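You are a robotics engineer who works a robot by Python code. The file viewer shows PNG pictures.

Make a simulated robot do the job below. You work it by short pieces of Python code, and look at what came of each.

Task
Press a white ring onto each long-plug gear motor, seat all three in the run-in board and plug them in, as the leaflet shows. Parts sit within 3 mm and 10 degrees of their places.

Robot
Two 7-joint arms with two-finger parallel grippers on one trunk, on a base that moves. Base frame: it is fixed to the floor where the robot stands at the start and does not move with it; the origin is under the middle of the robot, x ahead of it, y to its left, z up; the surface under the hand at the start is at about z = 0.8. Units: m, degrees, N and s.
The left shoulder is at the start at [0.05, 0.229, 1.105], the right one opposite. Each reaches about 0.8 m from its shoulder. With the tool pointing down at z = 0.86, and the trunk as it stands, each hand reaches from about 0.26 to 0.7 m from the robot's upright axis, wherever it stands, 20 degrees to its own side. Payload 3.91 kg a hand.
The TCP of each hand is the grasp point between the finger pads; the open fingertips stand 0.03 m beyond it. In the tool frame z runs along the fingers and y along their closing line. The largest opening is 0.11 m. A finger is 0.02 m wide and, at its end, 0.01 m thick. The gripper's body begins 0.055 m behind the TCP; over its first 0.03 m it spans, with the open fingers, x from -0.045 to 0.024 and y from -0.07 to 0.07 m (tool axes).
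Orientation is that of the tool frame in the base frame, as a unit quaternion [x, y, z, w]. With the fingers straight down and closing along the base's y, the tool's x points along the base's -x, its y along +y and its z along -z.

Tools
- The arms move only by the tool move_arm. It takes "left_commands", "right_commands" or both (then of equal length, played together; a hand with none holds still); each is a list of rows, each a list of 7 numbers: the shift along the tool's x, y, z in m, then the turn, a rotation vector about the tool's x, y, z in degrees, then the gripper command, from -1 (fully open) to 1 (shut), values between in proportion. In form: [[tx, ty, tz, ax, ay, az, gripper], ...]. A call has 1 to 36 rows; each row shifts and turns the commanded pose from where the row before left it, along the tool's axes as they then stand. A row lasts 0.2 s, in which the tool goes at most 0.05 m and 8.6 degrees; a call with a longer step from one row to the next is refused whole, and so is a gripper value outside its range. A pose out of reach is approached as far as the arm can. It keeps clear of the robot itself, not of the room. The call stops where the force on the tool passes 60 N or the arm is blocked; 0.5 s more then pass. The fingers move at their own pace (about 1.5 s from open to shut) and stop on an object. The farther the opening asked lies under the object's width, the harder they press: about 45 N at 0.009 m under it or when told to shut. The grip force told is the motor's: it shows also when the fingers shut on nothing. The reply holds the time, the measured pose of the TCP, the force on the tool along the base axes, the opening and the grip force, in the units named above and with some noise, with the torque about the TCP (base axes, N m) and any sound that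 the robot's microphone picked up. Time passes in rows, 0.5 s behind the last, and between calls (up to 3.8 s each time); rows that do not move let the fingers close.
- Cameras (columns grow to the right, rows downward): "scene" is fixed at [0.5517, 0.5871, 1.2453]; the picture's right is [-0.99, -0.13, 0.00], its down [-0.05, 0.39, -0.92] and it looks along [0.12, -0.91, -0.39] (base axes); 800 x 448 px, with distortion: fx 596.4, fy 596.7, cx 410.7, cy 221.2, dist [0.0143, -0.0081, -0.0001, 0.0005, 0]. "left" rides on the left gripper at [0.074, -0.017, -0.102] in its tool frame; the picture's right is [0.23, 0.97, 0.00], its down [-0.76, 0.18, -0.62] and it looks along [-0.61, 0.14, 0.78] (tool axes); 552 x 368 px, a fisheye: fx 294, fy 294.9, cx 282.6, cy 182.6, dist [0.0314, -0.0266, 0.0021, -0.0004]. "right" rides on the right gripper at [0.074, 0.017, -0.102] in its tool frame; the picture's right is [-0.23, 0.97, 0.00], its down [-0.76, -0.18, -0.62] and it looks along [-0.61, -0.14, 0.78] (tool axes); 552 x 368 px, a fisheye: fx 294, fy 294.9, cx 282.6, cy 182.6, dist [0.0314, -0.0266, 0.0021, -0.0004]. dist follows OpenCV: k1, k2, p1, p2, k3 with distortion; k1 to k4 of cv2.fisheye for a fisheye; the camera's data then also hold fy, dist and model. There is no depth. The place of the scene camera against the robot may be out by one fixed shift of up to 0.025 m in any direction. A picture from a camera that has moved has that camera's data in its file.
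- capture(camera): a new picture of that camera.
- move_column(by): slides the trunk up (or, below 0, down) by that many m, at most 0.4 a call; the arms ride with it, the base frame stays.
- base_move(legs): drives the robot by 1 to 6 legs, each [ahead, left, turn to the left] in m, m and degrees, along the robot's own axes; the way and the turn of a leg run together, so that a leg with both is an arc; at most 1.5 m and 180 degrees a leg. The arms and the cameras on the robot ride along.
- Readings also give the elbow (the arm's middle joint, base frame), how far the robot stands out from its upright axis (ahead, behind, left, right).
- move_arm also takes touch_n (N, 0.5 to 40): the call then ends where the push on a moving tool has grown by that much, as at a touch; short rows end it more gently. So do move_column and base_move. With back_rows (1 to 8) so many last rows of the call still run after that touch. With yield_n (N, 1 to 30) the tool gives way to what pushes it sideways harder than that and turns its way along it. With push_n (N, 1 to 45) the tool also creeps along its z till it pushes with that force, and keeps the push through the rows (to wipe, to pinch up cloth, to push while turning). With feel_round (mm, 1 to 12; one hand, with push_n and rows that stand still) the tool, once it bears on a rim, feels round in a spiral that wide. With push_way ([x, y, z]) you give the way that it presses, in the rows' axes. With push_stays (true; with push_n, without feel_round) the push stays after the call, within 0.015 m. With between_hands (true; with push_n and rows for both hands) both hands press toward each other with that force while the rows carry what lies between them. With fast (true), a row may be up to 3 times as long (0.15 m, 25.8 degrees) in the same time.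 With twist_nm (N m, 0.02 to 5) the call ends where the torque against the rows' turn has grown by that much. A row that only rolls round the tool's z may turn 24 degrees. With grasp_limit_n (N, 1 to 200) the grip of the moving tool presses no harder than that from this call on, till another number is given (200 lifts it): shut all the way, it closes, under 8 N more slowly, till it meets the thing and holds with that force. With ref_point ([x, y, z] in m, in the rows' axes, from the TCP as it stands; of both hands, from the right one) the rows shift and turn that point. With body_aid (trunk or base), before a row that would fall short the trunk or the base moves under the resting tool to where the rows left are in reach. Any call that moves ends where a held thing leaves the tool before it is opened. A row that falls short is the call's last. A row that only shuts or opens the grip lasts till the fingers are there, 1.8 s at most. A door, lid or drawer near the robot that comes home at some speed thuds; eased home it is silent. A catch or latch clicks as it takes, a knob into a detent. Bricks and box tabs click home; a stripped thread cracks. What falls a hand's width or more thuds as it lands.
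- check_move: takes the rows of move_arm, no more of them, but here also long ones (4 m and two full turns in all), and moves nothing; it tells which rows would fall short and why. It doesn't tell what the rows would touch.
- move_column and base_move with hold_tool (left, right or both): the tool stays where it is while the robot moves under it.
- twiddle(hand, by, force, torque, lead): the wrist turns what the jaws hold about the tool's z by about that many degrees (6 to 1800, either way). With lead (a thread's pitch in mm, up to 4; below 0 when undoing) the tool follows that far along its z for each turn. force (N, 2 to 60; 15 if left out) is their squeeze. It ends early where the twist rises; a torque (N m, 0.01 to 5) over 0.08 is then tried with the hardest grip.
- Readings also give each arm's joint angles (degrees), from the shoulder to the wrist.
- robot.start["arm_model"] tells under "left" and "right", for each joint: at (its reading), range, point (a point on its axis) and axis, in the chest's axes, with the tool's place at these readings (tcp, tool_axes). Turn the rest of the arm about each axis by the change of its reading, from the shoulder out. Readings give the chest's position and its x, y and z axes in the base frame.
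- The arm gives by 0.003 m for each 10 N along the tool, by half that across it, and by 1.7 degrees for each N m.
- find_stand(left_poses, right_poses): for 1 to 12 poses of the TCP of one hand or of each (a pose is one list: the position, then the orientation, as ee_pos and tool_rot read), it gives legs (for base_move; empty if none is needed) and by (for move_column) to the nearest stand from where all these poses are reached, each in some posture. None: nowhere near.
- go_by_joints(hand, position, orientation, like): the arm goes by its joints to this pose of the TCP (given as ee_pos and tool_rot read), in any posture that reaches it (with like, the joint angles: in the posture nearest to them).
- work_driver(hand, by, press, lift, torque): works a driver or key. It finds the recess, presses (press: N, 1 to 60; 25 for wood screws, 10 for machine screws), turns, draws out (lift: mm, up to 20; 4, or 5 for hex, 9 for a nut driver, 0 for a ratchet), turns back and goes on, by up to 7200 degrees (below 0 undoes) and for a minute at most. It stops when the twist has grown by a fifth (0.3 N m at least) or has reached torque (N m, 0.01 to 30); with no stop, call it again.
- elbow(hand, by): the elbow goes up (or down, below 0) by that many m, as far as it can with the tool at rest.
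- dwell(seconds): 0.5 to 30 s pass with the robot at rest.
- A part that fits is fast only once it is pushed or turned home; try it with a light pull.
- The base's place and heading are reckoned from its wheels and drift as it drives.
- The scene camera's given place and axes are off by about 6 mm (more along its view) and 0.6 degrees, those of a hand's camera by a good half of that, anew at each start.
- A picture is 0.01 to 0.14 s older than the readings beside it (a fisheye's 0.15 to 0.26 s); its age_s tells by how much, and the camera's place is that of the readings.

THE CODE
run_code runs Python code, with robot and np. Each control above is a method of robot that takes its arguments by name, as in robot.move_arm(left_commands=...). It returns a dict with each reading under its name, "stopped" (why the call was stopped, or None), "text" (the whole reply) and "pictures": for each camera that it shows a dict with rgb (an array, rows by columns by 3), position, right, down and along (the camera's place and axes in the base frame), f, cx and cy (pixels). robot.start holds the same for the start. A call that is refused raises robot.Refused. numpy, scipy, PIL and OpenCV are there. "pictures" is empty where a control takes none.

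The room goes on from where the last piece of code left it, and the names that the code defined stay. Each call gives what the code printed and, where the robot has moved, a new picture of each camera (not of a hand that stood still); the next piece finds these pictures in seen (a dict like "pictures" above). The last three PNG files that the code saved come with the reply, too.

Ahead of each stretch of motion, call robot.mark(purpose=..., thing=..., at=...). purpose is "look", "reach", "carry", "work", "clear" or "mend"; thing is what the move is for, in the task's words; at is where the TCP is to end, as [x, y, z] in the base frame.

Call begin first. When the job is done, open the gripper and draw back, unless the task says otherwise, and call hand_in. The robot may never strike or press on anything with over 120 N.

Request:
begin()

```text
The code runs in /workdir/runs/start0.
time_s: 0.0
left_ee_pos: [0.3513, -0.0174, 1.088]
left_tool_rot: [0.0, 1.0, 0.0, 0.0]
left_force: [1.1, 0.1, -0.2]
left_moment: [-0.01, -0.02, -0.02]
left_gripper_width: 0.11
left_grip_force: 0.0
left_joint angles: [104.0, 10.7, -72.8, 99.0, -72.6, 106.8, -87.1]
left_elbow: [0.3482, 0.2685, 1.1836]
right_ee_pos: [0.3447, -0.4248, 1.1418]
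right_tool_rot: [0.0, 1.0, 0.0, 0.0]
right_force: [0.0, -0.6, 0.0]
right_moment: [0.03, -0.01, 0.0]
right_gripper_width: 0.11
right_grip_force: 0.0
right_joint angles: [-1.5, 113.7, 25.3, 100.8, -61.0, 106.6, -159.2]
right_elbow: [0.0724, -0.5084, 1.2367]
trunk travel left (down, up): [-0.325, 0.178]
robot x, y, heading: [0.0007, -0.0021, 0.0]
stands out: [0.413, 0.295, 0.324, 0.578]
chest position: [0.0002, -0.0001, 1.1054]
chest axes: [[1.0, 0.0, 0.0], [0.0, 1.0, 0.0], [0.0, 0.0, 1.0]]
at 0 s; pictures: scene, right, left
```

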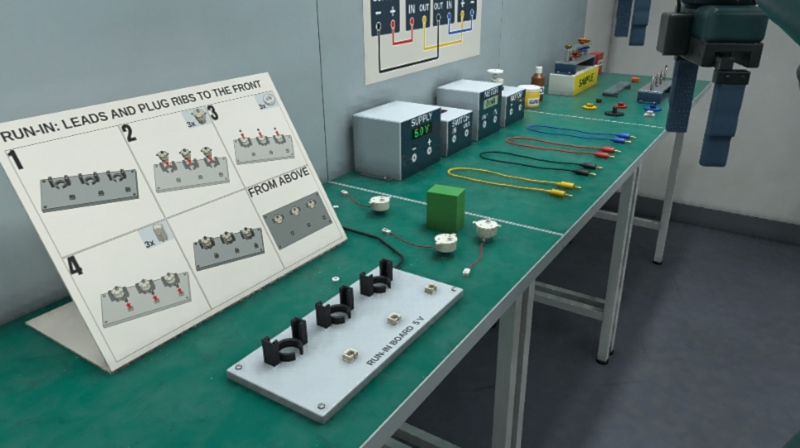

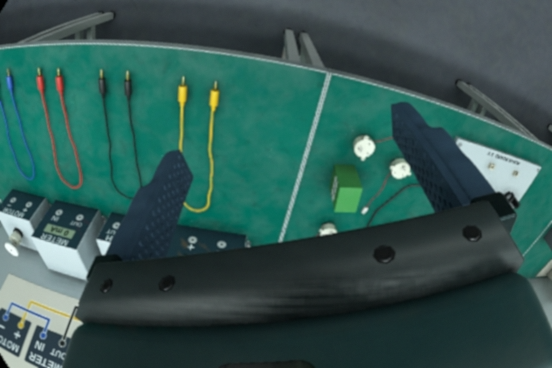

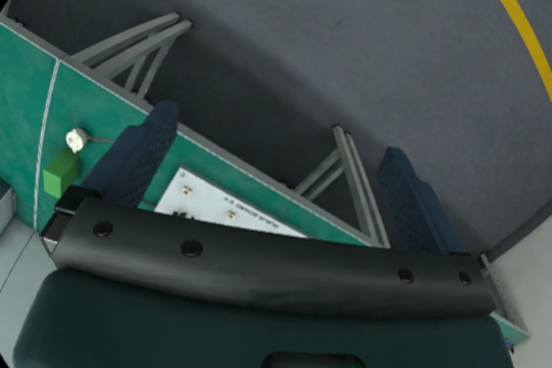

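```python
import numpy as np, cv2, os
from PIL import Image
print(robot.start.keys())
for k,v in robot.start['pictures'].items():
    print(k,{a:(b if a!='rgb' else b.shape) for a,b in v.items()})
print(robot.start['arm_model'])
print(robot.start['text'])
def crop(img,box,scale,name):
    x0,y0,x1,y1=box
    c=img[y0:y1,x0:x1]
    c=cv2.resize(c,None,fx=scale,fy=scale,interpolation=cv2.INTER_CUBIC)
    Image.fromarray(c).save(name)
s=robot.start['pictures']['scene']['rgb']
crop(s,(0,60,360,380),4,'leaf.png')
crop(s,(220,170,520,430),4,'work.png')
print([m for m in dir(robot) if not m.startswith('_')])
```

```text
dict_keys(['stopped', 'text', 'time_s', 'left_ee_pos', 'left_tool_rot', 'left_force', 'left_moment', 'left_gripper_width', 'left_grip_force', 'left_joint angles', 'left_elbow', 'right_ee_pos', 'right_tool_rot', 'right_force', 'right_moment', 'right_gripper_width', 'right_grip_force', 'right_joint angles', 'right_elbow', 'trunk travel left (down, up)', 'robot x, y, heading', 'stands out', 'chest position', 'chest axes', 'pictures', 'arm_model'])
scene {'position': array([0.5517, 0.5871, 1.2453]), 'right': array([-0.9913, -0.1316,  0.    ]), 'down': array([-0.0518,  0.3898, -0.9194]), 'along': array([ 0.121 , -0.9114, -0.3932]), 'f': 596.4, 'cx': 410.7, 'cy': 221.2, 'fy': 596.7, 'dist': array([ 0.0143, -0.0081, -0.0001,  0.0005,  0.    ]), 'model': 'radial', 'age_s': 0.031, 'rgb': (448, 800, 3)}
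right {'position': array([ 0.2693, -0.4073,  1.2429]), 'right': array([0.2269, 0.9739, 0.002 ]), 'down': array([ 0.7622, -0.1788,  0.6222]), 'along': array([ 0.6062, -0.1396, -0.7829]), 'f': 294.0, 'cx': 282.6, 'cy': 182.6, 'fy': 294.9, 'dist': array([ 0.0314, -0.0266,  0.0021, -0.0004]), 'model': 'fisheye', 'age_s': 0.174, 'rgb': (368, 552, 3)}
left {'position': array([ 0.2771, -0.0358,  1.1893]), 'right': array([-2.272e-01,  9.738e-01,  4.000e-04]), 'down': array([0.7623, 0.1776, 0.6224]), 'along': array([ 0.6061,  0.1416, -0.7827]), 'f': 294.0, 'cx': 282.6, 'cy': 182.6, 'fy': 294.9, 'dist': array([ 0.0314, -0.0266,  0.0021, -0.0004]), 'model': 'fisheye', 'age_s': 0.154, 'rgb': (368, 552, 3)}
{'left': {'at': [103.99, 10.71, -72.79, 98.97, -72.6, 106.8, -87.05], 'range': [[-66.0, 170.0], [-23.0, 147.0], [-147.0, 147.0], [2.0, 144.0], [-164.0, 164.0], [-115.0, 115.0], [-172.0, 172.0]], 'point': [[0.05, 0.1646, 0.0], [0.05, 0.229, 0.0], [0.1387, 0.2463, 0.0221], [0.3476, 0.2678, 0.0802], [0.362, 0.1768, 0.1137], [0.352, -0.0182, 0.1727], [0.352, -0.0182, 0.1177]], 'axis': [[0.0, -1.0, 0.0], [-0.2418, 0.0, 0.9703], [-0.9534, -0.1859, -0.2376], [0.2843, -0.2908, -0.9136], [0.0492, 0.9561, -0.289], [0.9987, -0.0514, -0.0001], [0.0001, -0.0001, 1.0]], 'slides': [False, False, False, False, False, False, False], 'tcp': [0.352, -0.0182, -0.0173], 'tool_axes': [[-1.0, 0.0, 0.0001], [0.0, 1.0, 0.0001], [-0.0001, 0.0001, -1.0]]}, 'right': {'at': [-1.46, 113.75, 25.26, 100.8, -61.03, 106.59, -159.18], 'range': [[-66.0, 170.0], [-23.0, 147.0], [-147.0, 147.0], [2.0, 144.0], [-164.0, 164.0], [-115.0, 115.0], [-172.0, 172.0]], 'point': [[0.05, -0.1646, 0.0], [0.05, -0.229, 0.0], [0.051, -0.3141, 0.0374], [0.0715, -0.5093, 0.1321], [0.1611, -0.494, 0.1688], [0.3439, -0.4246, 0.2271], [0.3439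, -0.4246, 0.1721]], 'axis': [[0.0, -1.0, 0.0], [-0.9997, 0.0, 0.0255], [0.0103, -0.9153, 0.4026], [-0.4055, 0.3642, 0.8384], [0.8959, 0.3403, 0.2855], [-0.3551, 0.9348, -0.0001], [0.0001, 0.0, -1.0]], 'slides': [False, False, False, False, False, False, False], 'tcp': [0.3439, -0.4246, 0.0371], 'tool_axes': [[-1.0, 0.0003, -0.0001], [0.0003, 1.0, 0.0], [0.0001, 0.0, -1.0]]}}
time_s: 0.0
left_ee_pos: [0.3513, -0.0174, 1.088]
left_tool_rot: [0.0, 1.0, 0.0, 0.0]
left_force: [1.1, 0.1, -0.2]
left_moment: [-0.01, -0.02, -0.02]
left_gripper_width: 0.11
left_grip_force: 0.0
left_joint angles: [104.0, 10.7, -72.8, 99.0, -72.6, 106.8, -87.1]
left_elbow: [0.3482, 0.2685, 1.1836]
right_ee_pos: [0.3447, -0.4248, 1.1418]
right_tool_rot: [0.0, 1.0, 0.0, 0.0]
right_force: [0.0, -0.6, 0.0]
right_moment: [0.03, -0.01, 0.0]
right_gripper_width: 0.11
right_grip_force: 0.0
right_joint angles: [-1.5, 113.7, 25.3, 100.8, -61.0, 106.6, -159.2]
right_elbow: [0.0724, -0.5084, 1.2367]
trunk travel left (down, up): [-0.325, 0.178]
robot x, y, heading: [0.0007, -0.0021, 0.0]
stands out: [0.413, 0.295, 0.324, 0.578]
chest position: [0.0002, -0.0001, 1.1054]
chest axes: [[1.0, 0.0, 0.0], [0.0, 1.0, 0.0], [0.0, 0.0, 1.0]]
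['Refused', 'start']
at 0 s; pictures: leaf.png, work.png
```

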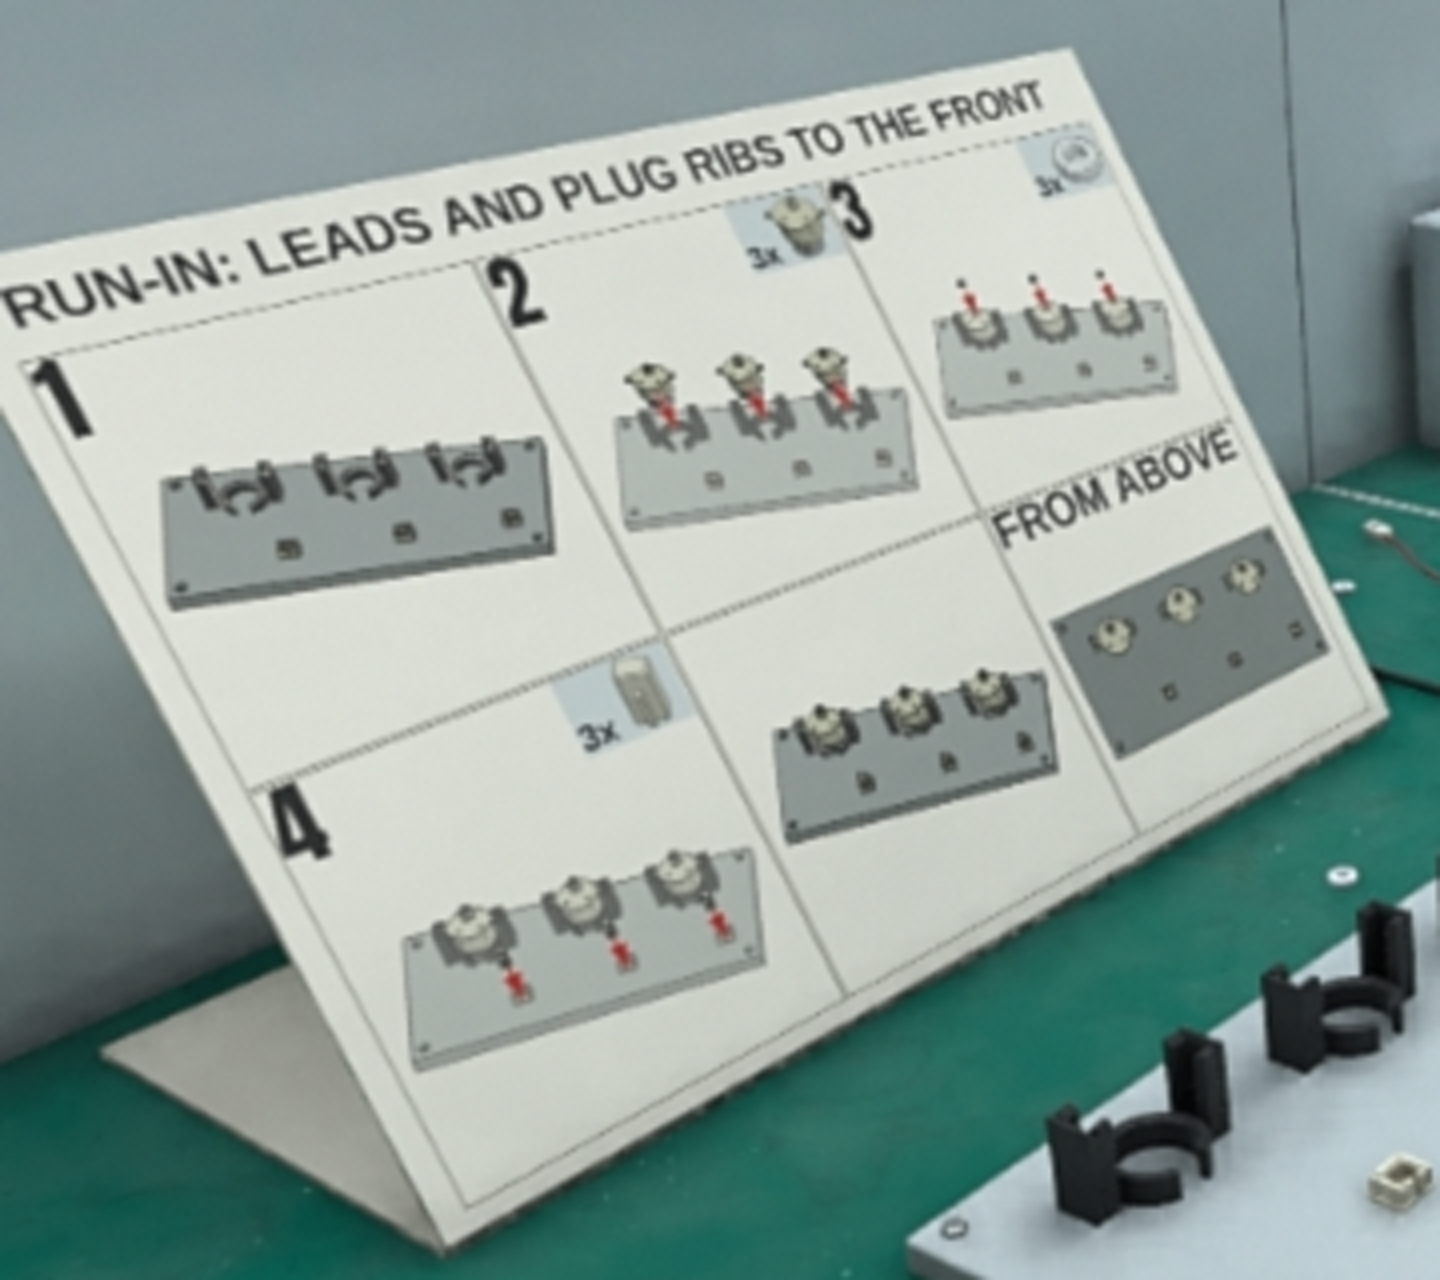

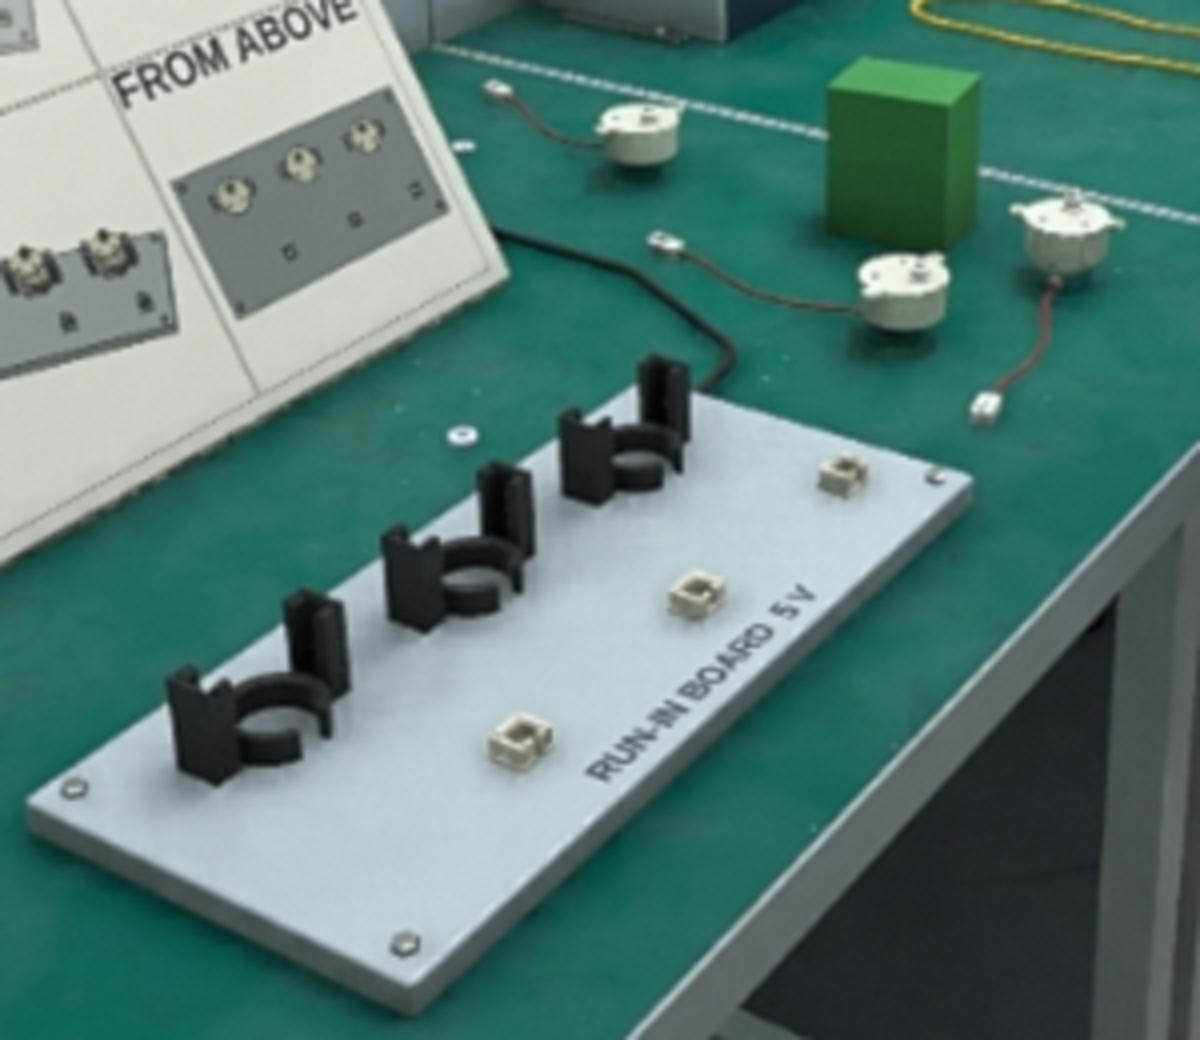

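```python
from scipy.spatial.transform import Rotation as Rot
def avg(cam,n=8):
    ims=[];P=None
    for i in range(n):
        r=robot.capture(camera=cam); P=r['pictures'][cam]; ims.append(P['rgb'].astype(np.float32))
    P=dict(P); P['rgb']=np.clip(np.mean(ims,0)+0.5,0,255).astype(np.uint8); P['rgbf']=np.mean(ims,0)
    P['reading']={k:v for k,v in r.items() if k not in('pictures','text')}
    return P
def camR(P): 
    M=np.stack([P['right'],P['down'],P['along']],1)
    U,_,Vt=np.linalg.svd(M); return U@Vt
def Kof(P): return np.array([[P['f'],0,P['cx']],[0,P['fy'],P['cy']],[0,0,1.]])
def ray(P,uv):
    uv=np.array(uv,float).reshape(-1,1,2)
    if P['model']=='fisheye': n=cv2.fisheye.undistortPoints(uv,Kof(P),np.array(P['dist']))
    else: n=cv2.undistortPoints(uv,Kof(P),np.array(P['dist']))
    n=n.reshape(-1,2); d=np.c_[n,np.ones(len(n))]@camR(P).T
    return d/np.linalg.norm(d,axis=1,keepdims=True)
def onz(P,uv,z):
    d=ray(P,uv); p=P['position']; t=(z-p[2])/d[:,2]
    return (p+d*t[:,None]).squeeze()
def proj(P,X):
    X=np.array(X,float).reshape(-1,3); c=(X-P['position'])@camR(P)
    if P['model']=='fisheye':
        r=np.hypot(c[:,0],c[:,1]); th=np.arctan2(r,c[:,2]); k=P['dist']
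        td=th*(1+k[0]*th**2+k[1]*th**4+k[2]*th**6+k[3]*th**8); s=td/np.maximum(r,1e-12)
        return np.c_[P['f']*c[:,0]*s+P['cx'],P['fy']*c[:,1]*s+P['cy']].squeeze()
    u,_=cv2.projectPoints(c,np.zeros(3),np.zeros(3),Kof(P),np.array(P['dist']))
    return u.reshape(-1,2).squeeze()
def tri(obs):
    A=np.zeros((3,3));b=np.zeros(3)
    for P,uv in obs:
        d=ray(P,uv)[0]; M=np.eye(3)-np.outer(d,d); A+=M;b+=M@P['position']
    X=np.linalg.solve(A,b)
    return X,[np.round(proj(P,X)-uv,1) for P,uv in obs]
def zoom(P,box,scale,name,pts=None,grid=10,gain=1.0,gamma=1.0):
    img=P.get('rgbf',P['rgb']).astype(np.float32)
    x0,y0,x1,y1=box
    c=cv2.resize(img[y0:y1,x0:x1],None,fx=scale,fy=scale,interpolation=cv2.INTER_CUBIC)
    c=np.clip(255*(np.clip(c*gain,0,255)/255)**gamma,0,255).astype(np.uint8).copy()
    if grid:
        for x in range((x0+grid-1)//grid*grid,x1,grid):
            X=int((x-x0+.5)*scale); cv2.line(c,(X,0),(X,8),(255,255,0),1); cv2.putText(c,str(x),(X-12,20),0,0.4,(255,255,0),1)
        for y in range((y0+grid-1)//grid*grid,y1,grid):
            Y=int((y-y0+.5)*scale); cv2.line(c,(0,Y),(8,Y),(255,255,0),1); cv2.putText(c,str(y),(10,Y+4),0,0.4,(255,255,0),1)
    if pts is not None:
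        for u,v in np.array(pts).reshape(-1,2):
            cv2.circle(c,(int((u-x0+.5)*scale),int((v-y0+.5)*scale)),2,(255,0,255),-1)
    if name: Image.fromarray(c).save(name)
    return c
def ortho(P,cx,cy,z,half,res,name=None,gain=1.0,gamma=1.0,step=0.01,pts=None,halfy=None):
    # top view: up = +x, left = +y
    halfy=halfy or half
    nx=int(2*half/res); ny=int(2*halfy/res)
    xs=cx+half-(np.arange(nx)+.5)*res; ys=cy+halfy-(np.arange(ny)+.5)*res
    XX,YY=np.meshgrid(xs,ys,indexing='ij')
    uv=proj(P,np.c_[XX.ravel(),YY.ravel(),np.full(XX.size,z)]).reshape(nx,ny,2).astype(np.float32)
    c=cv2.remap(P.get('rgbf',P['rgb']).astype(np.float32),uv[...,0],uv[...,1],cv2.INTER_CUBIC)
    c=np.clip(255*(np.clip(c*gain,0,255)/255)**gamma,0,255).astype(np.uint8).copy()
    if step:
        for x in np.arange(np.ceil((cx-half)/step)*step,cx+half,step):
            Y=int((cx+half-x)/res); cv2.line(c,(0,Y),(8,Y),(255,255,0),1); cv2.putText(c,'%.0f'%(x*1000),(10,Y+4),0,0.4,(255,255,0),1)
        for y in np.arange(np.ceil((cy-halfy)/step)*step,cy+halfy,step):
            X=int((cy+halfy-y)/res); cv2.line(c,(X,0),(X,8),(255,255,0),1); cv2.putText(c,'%.0f'%(y*1000),(X-12,20),0,0.4,(255,255,0),1)
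    if pts is not None:
        for p in pts: cv2.circle(c,(int((cy+halfy-p[1])/res),int((cx+half-p[0])/res)),2,(255,0,255),-1)
    if name: Image.fromarray(c).save(name)
    return c
np.set_printoptions(precision=4,suppress=True,linewidth=160)
S0=avg('scene',16); R0=avg('right',12); L0=avg('left',12)
print(S0['reading']['time_s'],L0['reading']['time_s'])
zoom(S0,(325,175,515,290),8,'a.png')
zoom(R0,(300,110,552,250),6,'b.png')
ortho(S0,0.52,-0.1,0.8,0.25,0.0005,'c.png',step=0.05,halfy=0.35)
```

```text
Traceback (most recent call last):
  File "code2", line 72, in <module>
    print(S0['reading']['time_s'],L0['reading']['time_s'])
          ~~~~~~~~~~~~~^^^^^^^^^^
KeyError: 'time_s'
at 0 s; pictures: none, as the robot has not moved
```

```python
print(S0['reading'])
zoom(S0,(325,175,515,290),8,'a.png')
zoom(R0,(300,110,552,250),6,'b.png')
ortho(S0,0.52,-0.1,0.8,0.25,0.0005,'c.png',step=0.05,halfy=0.35)
```

```text
{'stopped': None, 'taken': ''}
at 0 s; pictures: a.png, b.png, c.png
```

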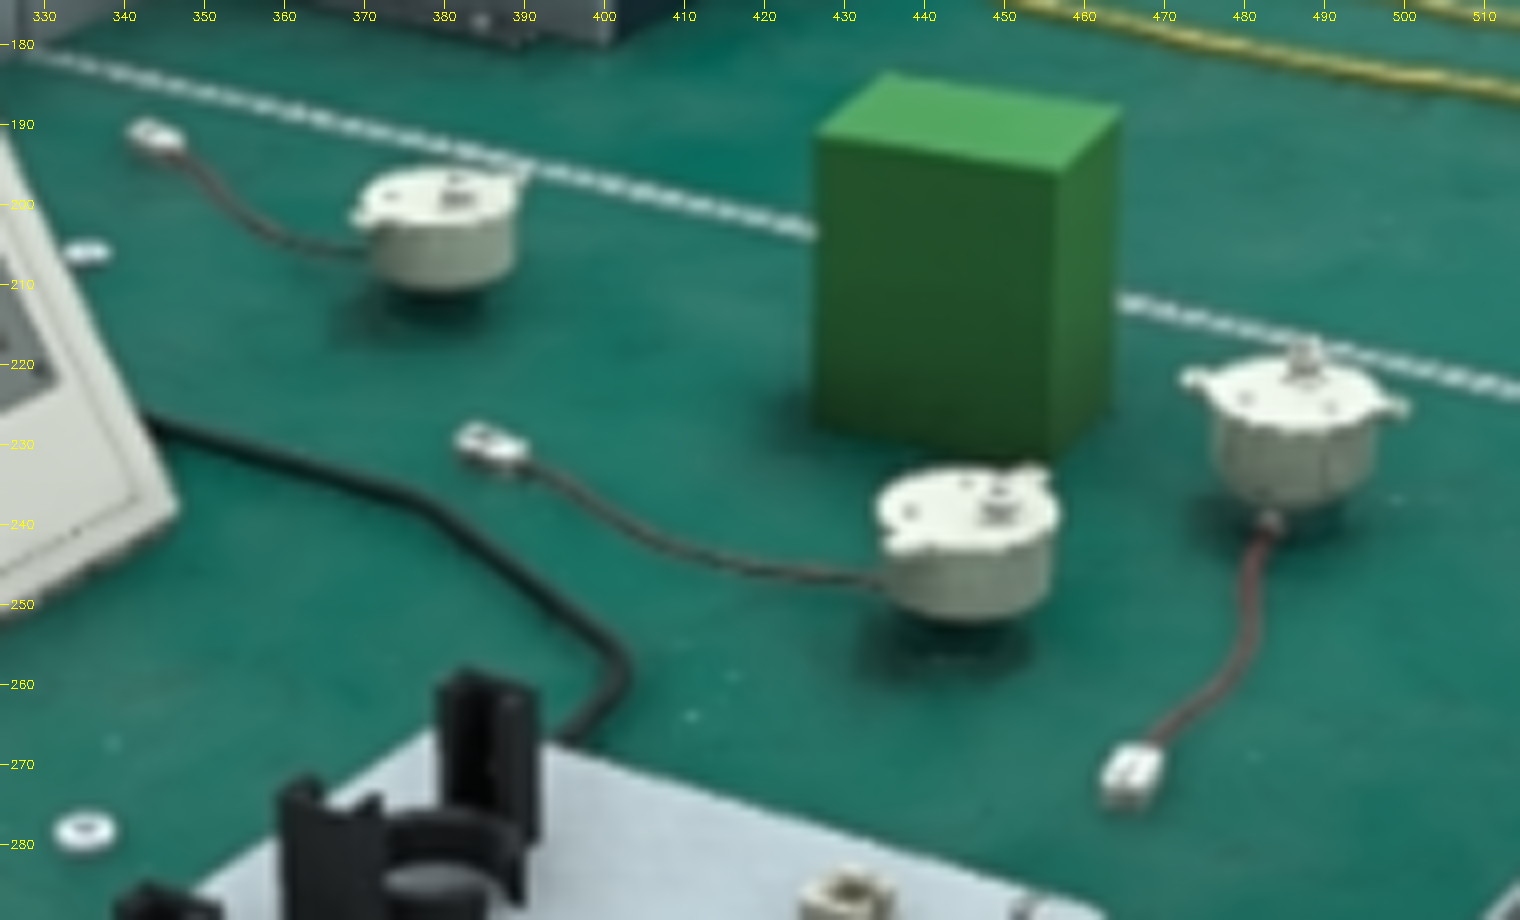

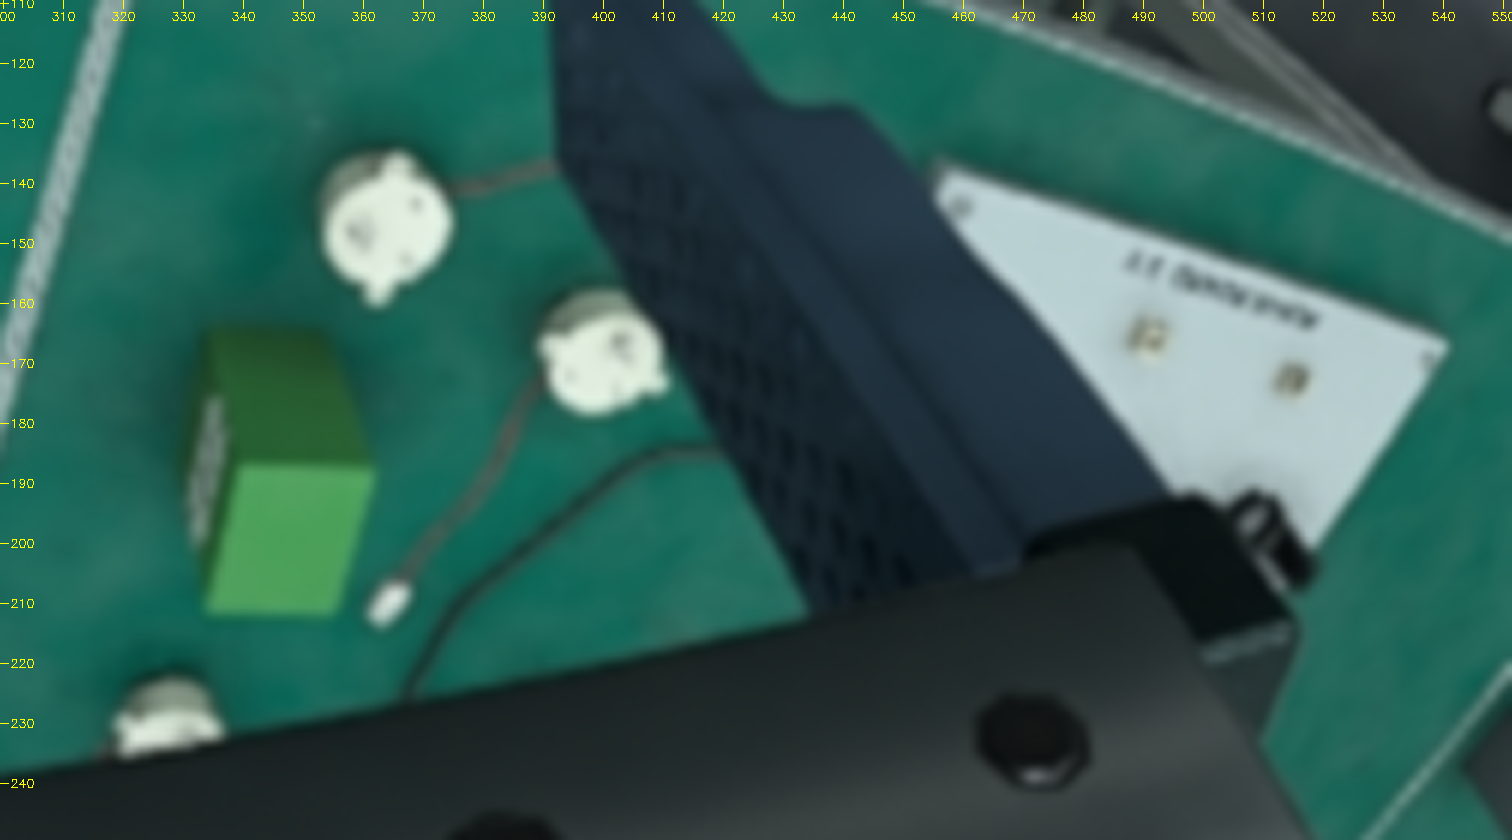

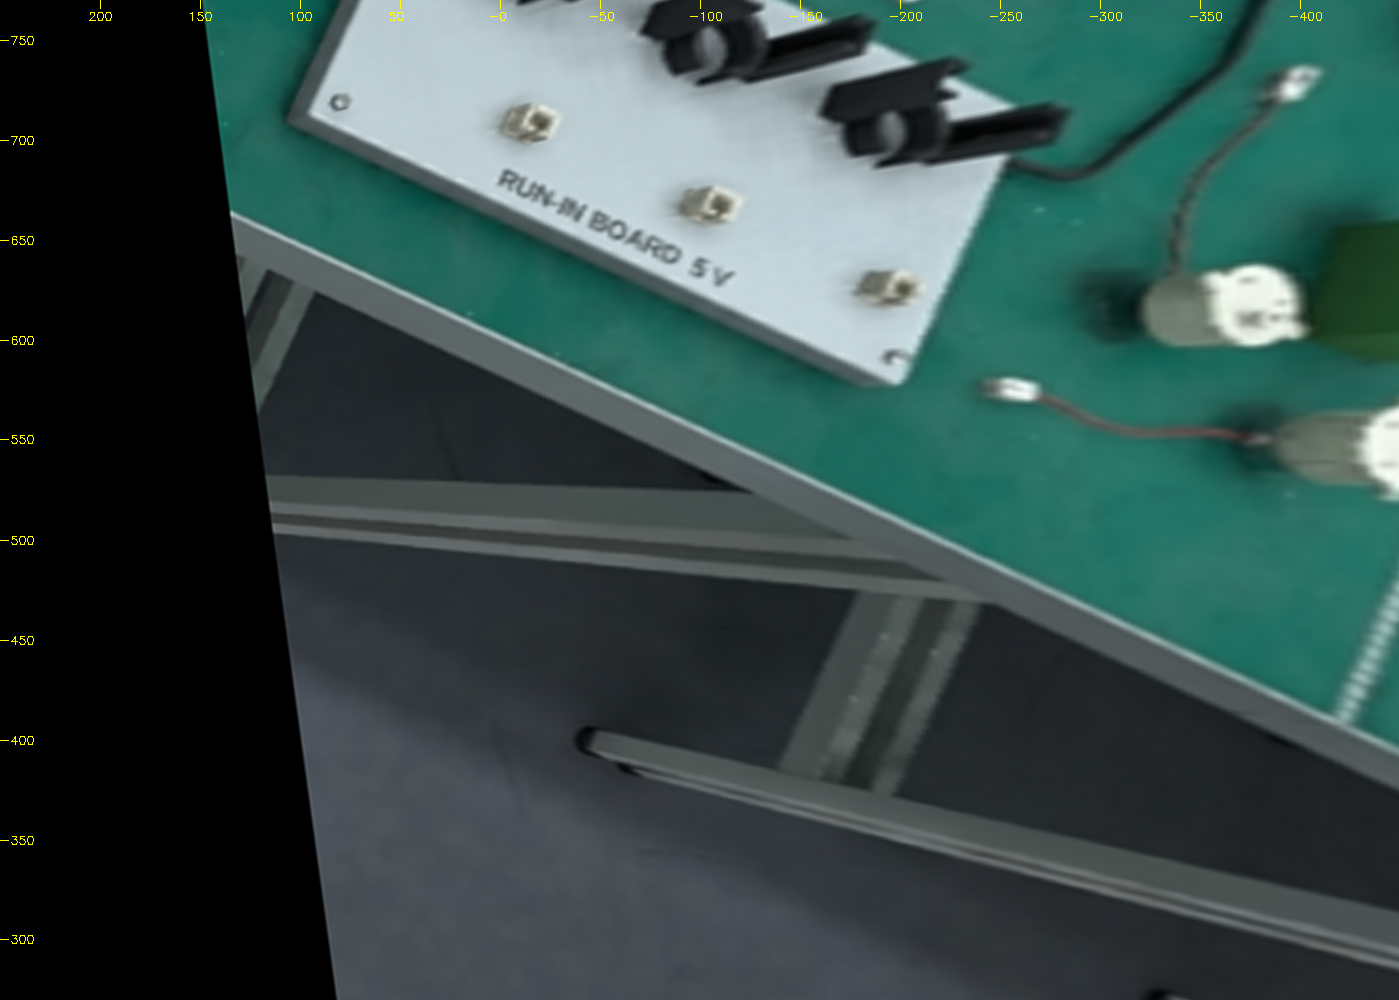

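```python
zoom(L0,(30,110,330,250),5,'a.png')
zoom(S0,(220,250,470,430),6,'b.png')
zoom(S0,(520,30,720,130),7,'c.png')
```

```text
at 0 s; pictures: a.png, b.png, c.png
```

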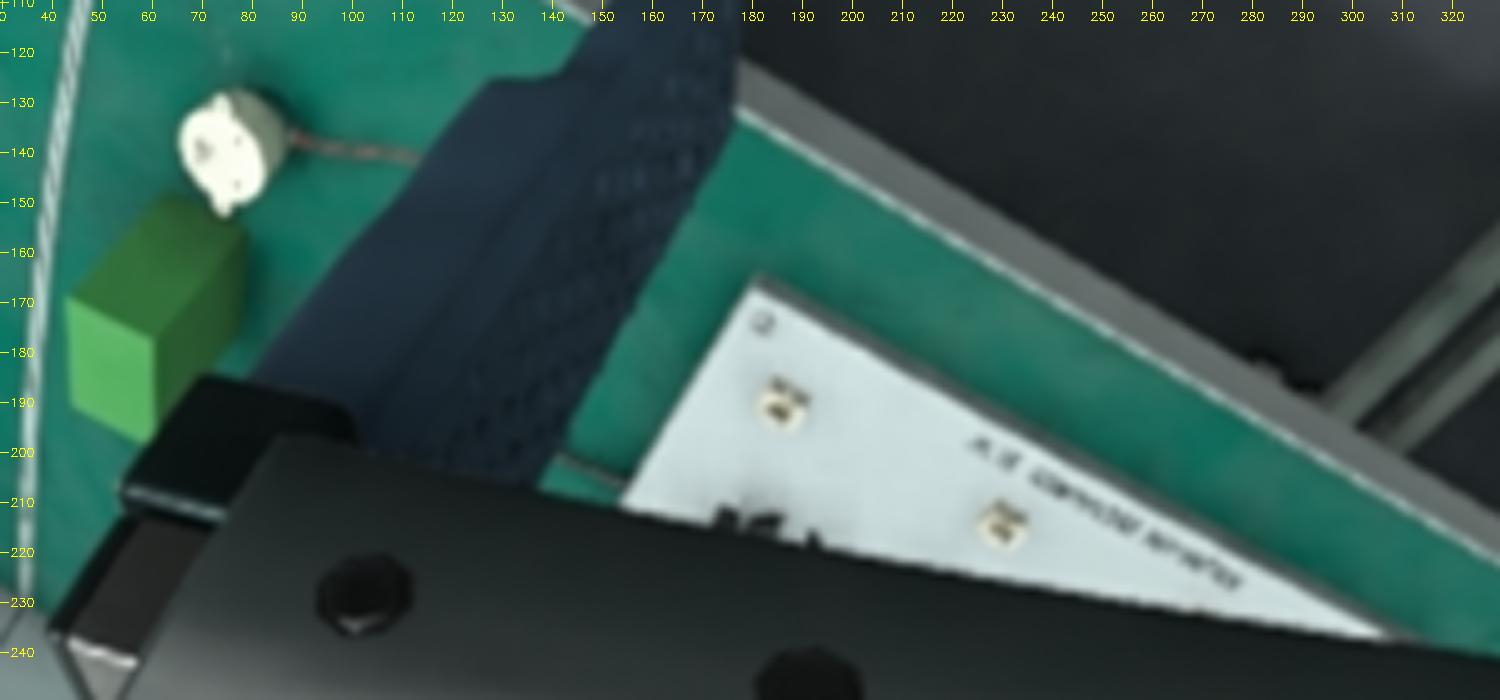

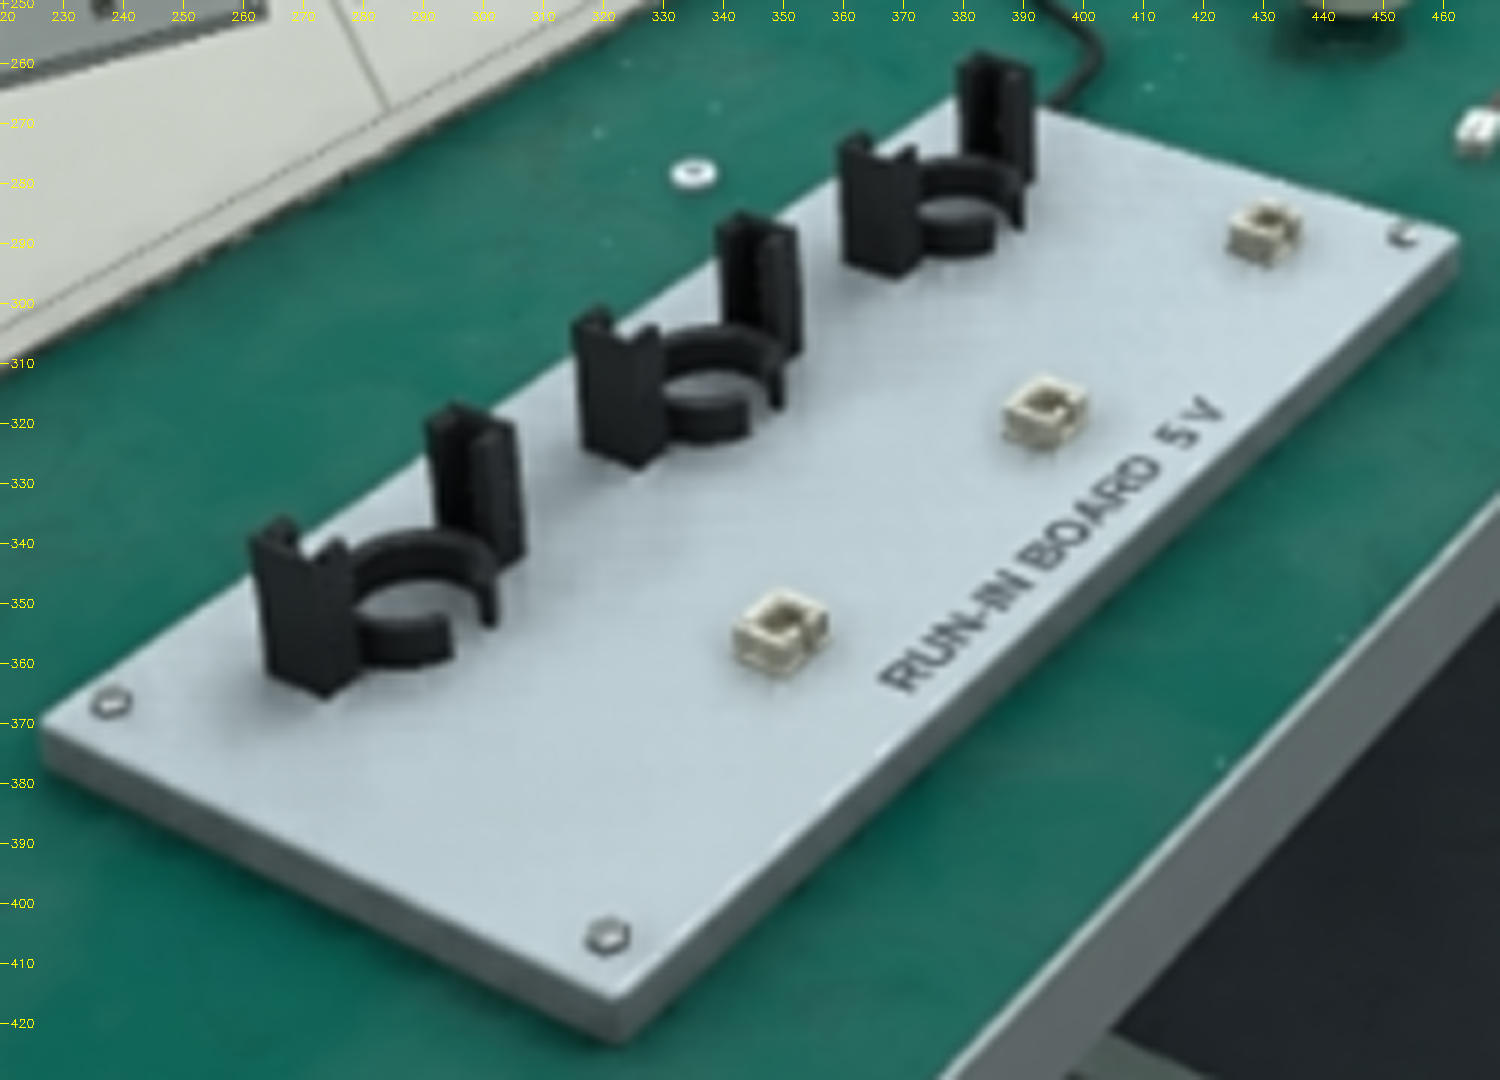

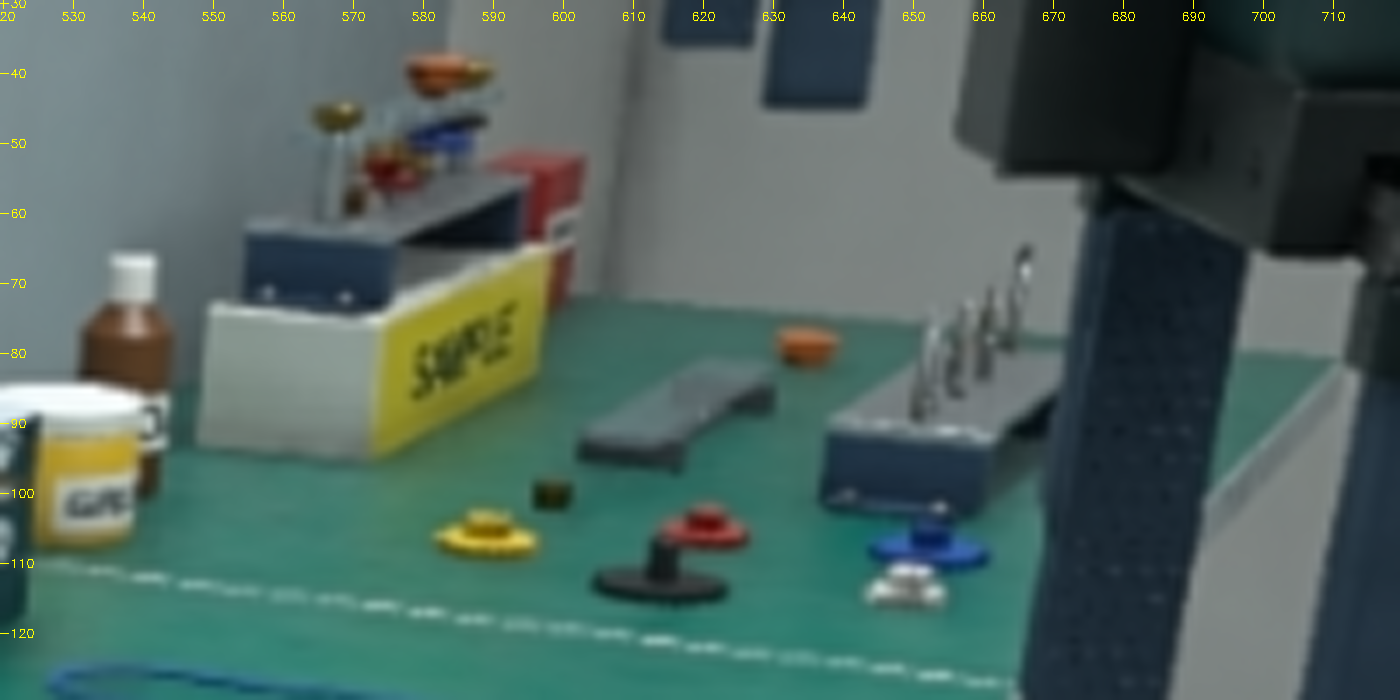

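```python
F={'corner_fr':[(S0,(462.5,289)),(R0,(456,138)),(L0,(180.5,167))],
'screw_fr':[(S0,(453.5,288.5)),(R0,(459.5,144)),(L0,(182.3,174.3))],
'sock3':[(S0,(430.5,286)),(R0,(491,166)),(L0,(185.5,191.8))],
'sock2':[(S0,(393.7,316)),(R0,(515,173)),(L0,(229.7,215.3))],
'corner_fl':[(S0,(322,416)),(R0,(541,167.5))],
'motA':[(S0,(486,223.8)),(R0,(364,147.5)),(L0,(74,140.5))],
'motB':[(S0,(445.5,238)),(R0,(399.5,170))],
'box1':[(S0,(456.5,196)),(R0,(362,187.3)),(L0,(60,177.3))],
'box2':[(S0,(464.5,188)),(R0,(339,187)),(L0,(43,169))],
'plugB':[(S0,(386,230)),(R0,(364.5,210))]}
for k,o in F.items():
    print(k,*tri(o))
    if len(o)==3: print('   hands only',*tri(o[1:]))
```

```text
corner_fr [ 0.5721 -0.1437  0.8216] [array([2.4, 6.3]), array([2.7, 1.9]), array([-5.4,  1.1])]
   hands only [ 0.5803 -0.1392  0.8043] [array([0.1, 0.5]), array([ 0.1, -0.6])]
screw_fr [ 0.5839 -0.1379  0.8253] [array([2.9, 6. ]), array([2. , 1.8]), array([-4.5,  1.6])]
   hands only [ 0.5898 -0.134   0.8114] [array([0.1, 0.3]), array([ 0. , -0.3])]
sock3 [ 0.6051 -0.1038  0.8594] [array([ 9. , -2.2]), array([-7.8, -3.4]), array([ 7.3, 11.7])]
   hands only [ 0.5768 -0.1116  0.8853] [array([-1.5, -7.2]), array([-1.4,  8.7])]
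sock2 [ 0.6428 -0.0291  0.8552] [array([ 9.4, -1.3]), array([-7.3, -2.5]), array([ 7. , 10.6])]
   hands only [ 0.61   -0.0426  0.8826] [array([-1.5, -6.3]), array([-1.1,  7.9])]
corner_fl [0.6995 0.1236 0.8208] [array([4.6, 4. ]), array([-0.2,  2.6])]
motA [ 0.5437 -0.3292  0.842 ] [array([2. , 5.8]), array([2.3, 2. ]), array([-5.1,  1.8])]
   hands only [ 0.5497 -0.3298  0.8264] [array([0. , 0.1]), array([ 0. , -0.1])]
motB [ 0.6052 -0.2718  0.8446] [array([3. , 2.6]), array([-0.1,  3.6])]
box1 [ 0.5943 -0.3453  0.8816] [array([2.3, 6.5]), array([1.9, 2.5]), array([-4.5,  2.4])]
   hands only [ 0.5999 -0.3459  0.8682] [array([-0., -0.]), array([-0.,  0.])]
box2 [ 0.5836 -0.3824  0.8825] [array([1.8, 6.5]), array([2.3, 2.4]), array([-5. ,  2.2])]
   hands only [ 0.5911 -0.3846  0.8669] [array([-0., -0.]), array([-0.,  0.])]
plugB [ 0.7124 -0.3368  0.8222] [array([2.8, 3.1]), array([-0. ,  3.5])]
at 0 s; pictures: none, as the robot has not moved
```

```python
from scipy.optimize import least_squares
def adj(P,d):
    Q=dict(P); R=Rot.from_rotvec(np.radians(d[3:6])).as_matrix()@camR(P)
    Q['position']=P['position']+np.array(d[:3]); Q['right'],Q['down'],Q['along']=R[:,0],R[:,1],R[:,2]; return Q
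F['sock3']=[(S0,(430.5,286)),(L0,(185.5,191.8))]
F['sock2']=[(S0,(393.7,316)),(R0,(491,166)),(L0,(229.7,215.3))]
F['sock1']=[(S0,(349.7,352)),(R0,(515,173))]
def res(x):
    cams={id(S0):adj(S0,x[:6]),id(R0):adj(R0,x[6:12]),id(L0):adj(L0,x[12:18])}
    r=[]
    for k,o in F.items():
        oo=[(cams[id(P)],uv) for P,uv in o]; X,_=tri(oo)
        for P,uv in oo: r+=list((proj(P,X)-uv)/0.5)
    return np.r_[r,x[:3]/0.014,x[3:6]/0.4,x[6:9]/0.002,x[9:12]/0.25,x[12:15]/0.002,x[15:18]/0.25]
sol=least_squares(res,np.zeros(18),x_scale=[.01]*3+[.5]*3+[.01]*3+[.5]*3+[.01]*3+[.5]*3); x=sol.x;print(x,sol.cost)
S1=adj(S0,x[:6]);R1=adj(R0,x[6:12]);L1=adj(L0,x[12:18]);cams={id(S0):S1,id(R0):R1,id(L0):L1}
for k,o in F.items(): print(k,*tri([(cams[id(P)],uv) for P,uv in o]))
zb=0.808;zt=0.797
bc=onz(S1,[(462.5,289),(322,416),(226.5,369.5),(381,264)],zb);print(bc,np.linalg.norm(bc-np.roll(bc,1,0),axis=1))
e=bc[1]-bc[0]; ang=np.arctan2(e[1],e[0])-np.pi/2; print('ang',np.degrees(ang))
U=np.array([np.cos(ang),np.sin(ang),0]);V=np.array([-np.sin(ang),np.cos(ang),0])
def uv_(p): return np.array([p@U,p@V,p[2]])
for k,(px,z) in {'edge1':((376,429),zt),'edge2':((562,236),zt),'ring1':((335,278),zt+.002),'ring2':((335.3,206),zt+.002),'motC':((379.3,199),zt+.033),'motA':((486,223.8),zt+.033),'motB':((445.5,238),zt+.033),'plugA':((466,271),zt+.004),'plugB':((386,230),zt+.004),'plugC':((344,191.5),zt+.004),
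 'h1':((287,353),zb),'h2':((336,317),zb),'h3':((378,286),zb),'s1':((349.7,352),zb+.007),'s3':((430.5,286),zb+.007),'leafR':((346.5,238.5),zt),'leafL':((110.5,373),zt),'boxb':((456,232.5),zt),'boxb2':((426,228),zt),'boxb3':((463.5,226),zt),'supply':((401,180),zt)}.items():
    p=onz(S1,px,z);print(k,p,uv_(p))
print([uv_(p) for p in bc])
```

```text
[ 0.0001  0.0042 -0.0206  0.0988 -0.0866  0.0776  0.0001  0.0001  0.0003  0.1841 -0.0242 -0.123  -0.0001 -0.0002  0.0001 -0.1167  0.0246  0.0771] 8.506269857133276
corner_fr [ 0.578  -0.1397  0.8085] [array([-0.3,  0.3]), array([ 0.4, -0. ]), array([-0.5, -0.2])]
screw_fr [ 0.5898 -0.1338  0.8126] [array([ 0.1, -0.2]), array([-0.2, -0.1]), array([0.3, 0.2])]
sock3 [ 0.6214 -0.1265  0.8182] [array([-0.1, -0.2]), array([ 0.1, -0.1])]
sock2 [ 0.6589 -0.0445  0.8175] [array([0.4, 0.2]), array([-0. ,  0.3]), array([ 0.1, -0.1])]
corner_fl [0.7035 0.1359 0.8112] [array([-0.5, -0.4]), array([ 0. , -0.3])]
motA [ 0.5492 -0.3293  0.8282] [array([ 0.1, -0.1]), array([-0.1,  0. ]), array([0.1, 0. ])]
motB [ 0.6119 -0.265   0.828 ] [array([-0.1, -0.1]), array([ 0. , -0.1])]
box1 [ 0.6002 -0.3457  0.869 ] [array([ 0.3, -0. ]), array([-0.2,  0. ]), array([0.3, 0.2])]
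box2 [ 0.5895 -0.3837  0.8696] [array([-0.2,  0.2]), array([ 0.2, -0.1]), array([-0.3, -0. ])]
plugB [ 0.7197 -0.3328  0.8057] [array([-0.2, -0.2]), array([ 0. , -0.2])]
sock1 [0.6964 0.0375 0.8173] [array([0.7, 0.6]), array([-0. ,  0.4])]
[[ 0.5776 -0.1415  0.808 ]
 [ 0.704   0.1329  0.808 ]
 [ 0.8303  0.0738  0.808 ]
 [ 0.7043 -0.2015  0.808 ]] [0.1401 0.3021 0.1395 0.3028]
ang -24.72407867480336
edge1 [0.6493 0.132  0.797 ] [0.5345 0.3914 0.797 ]
edge2 [ 0.4191 -0.3654  0.797 ] [ 0.5336 -0.1566  0.797 ]
ring1 [ 0.7671 -0.1654  0.799 ] [0.766  0.1706 0.799 ]
ring2 [ 0.838  -0.4458  0.799 ] [ 0.9476 -0.0544  0.799 ]
motC [ 0.7455 -0.4145  0.83  ] [ 0.8506 -0.0646  0.83  ]
motA [ 0.5493 -0.3248  0.83  ] [ 0.6348 -0.0653  0.83  ]
motB [ 0.6114 -0.2603  0.83  ] [0.6642 0.0193 0.83  ]
plugA [ 0.5758 -0.2089  0.801 ] [0.6103 0.0511 0.801 ]
plugB [ 0.7211 -0.3425  0.801 ] [ 0.7983 -0.0095  0.801 ]
plugC [ 0.8388 -0.5208  0.801 ] [ 0.9797 -0.1223  0.801 ]
h1 [0.773  0.0352 0.808 ] [0.6874 0.3553 0.808 ]
h2 [ 0.7354 -0.0479  0.808 ] [0.688  0.2641 0.808 ]
h3 [ 0.6965 -0.1344  0.808 ] [0.6888 0.1692 0.808 ]
s1 [0.6983 0.0333 0.815 ] [0.6203 0.3223 0.815 ]
s3 [ 0.6217 -0.1317  0.815 ] [0.6198 0.1404 0.815 ]
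leafR [ 0.7834 -0.3076  0.797 ] [0.8403 0.0482 0.797 ]
leafL [0.9662 0.0832 0.797 ] [0.8429 0.4797 0.797 ]
boxb [ 0.6001 -0.3565  0.797 ] [ 0.6942 -0.0728  0.797 ]
boxb2 [ 0.654 -0.369  0.797] [ 0.7484 -0.0616  0.797 ]
boxb3 [ 0.5887 -0.3864  0.797 ] [ 0.6963 -0.1047  0.797 ]
supply [ 0.7358 -0.617   0.797 ] [ 0.9264 -0.2527  0.797 ]
[array([0.5839, 0.1131, 0.808 ]), array([0.5839, 0.4152, 0.808 ]), array([0.7234, 0.4144, 0.808 ]), array([0.724 , 0.1116, 0.808 ])]
at 0 s; pictures: none, as the robot has not moved
```

```python
for n,P,px in [('S',S1,(602,361)),('S',S1,(613,355)),('S',S1,(657,263)),('L',L1,(337,127)),('L',L1,(348,135)),('L',L1,(178,15)),('L',L1,(188,22)),('R',R1,(290,31)),('R',R1,(303,34)),('R',R1,(461,82)),('R',R1,(110,15))]:
    print(n,px,uv_(onz(P,px,0.0)))
# leaflet top corners: assume same v as bottom corner
d=ray(S1,(268,72))[0]; t=(0.048-S1['position']@V)/(d@V); print('leaf top',uv_(S1['position']+t*d))
def W(u,v,z): return u*U+v*V+np.array([0,0,z])
def qdown(yaw,tilt=0):
    # yaw: heading (deg, base) the hand faces; camera sits on the rear side
    return (Rot.from_euler('z',yaw,degrees=True)*Rot.from_euler('y',-tilt,degrees=True)*Rot.from_quat([0,1,0,0]))
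A=np.degrees(ang)
poses=[list(W(0.948,-0.054,0.83))+list(qdown(A).as_quat()),list(W(0.688,0.353,0.85))+list(qdown(A).as_quat()),list(W(0.635,-0.068,0.84))+list(qdown(A).as_quat())]
print(robot.find_stand(right_poses=poses))
print(robot.find_stand(right_poses=poses[1:]+[list(W(0.85,-0.068,0.84))+list(qdown(A).as_quat())]))
zoom(L0,(0,0,552,368),2.5,'a.png',grid=50,gamma=0.7)
zoom(R0,(0,0,552,368),2.5,'b.png',grid=50,gamma=0.7)
```

```text
S (602, 361) [ 0.6015 -0.9768  0.    ]
S (613, 355) [ 0.5795 -1.0304  0.    ]
S (657, 263) [ 0.6001 -1.8249  0.    ]
L (337, 127) [0.6038 0.6591 0.    ]
L (348, 135) [0.6011 0.7288 0.    ]
L (178, 15) [ 0.6018 -0.1825  0.    ]
L (188, 22) [ 0.6046 -0.1309  0.    ]
R (290, 31) [ 0.6047 -0.1812  0.    ]
R (303, 34) [ 0.6058 -0.1265  0.    ]
R (461, 82) [0.6018 0.6726 0.    ]
R (110, 15) [ 0.6137 -0.9807  0.    ]
leaf top [0.989  0.048  1.0625]
{'stopped': None, 'text': 'legs: [[0.375, 0.0, 0.0]]\nby: 0.1', 'legs': [[0.375, 0.0, 0.0]], 'by': 0.1, 'pictures': {}}
{'stopped': None, 'text': 'legs: [[0.3, 0.075, 0.0]]\nby: 0.0', 'legs': [[0.3, 0.075, 0.0]], 'by': 0.0, 'pictures': {}}
at 0 s; pictures: scene, a.png, b.png
```

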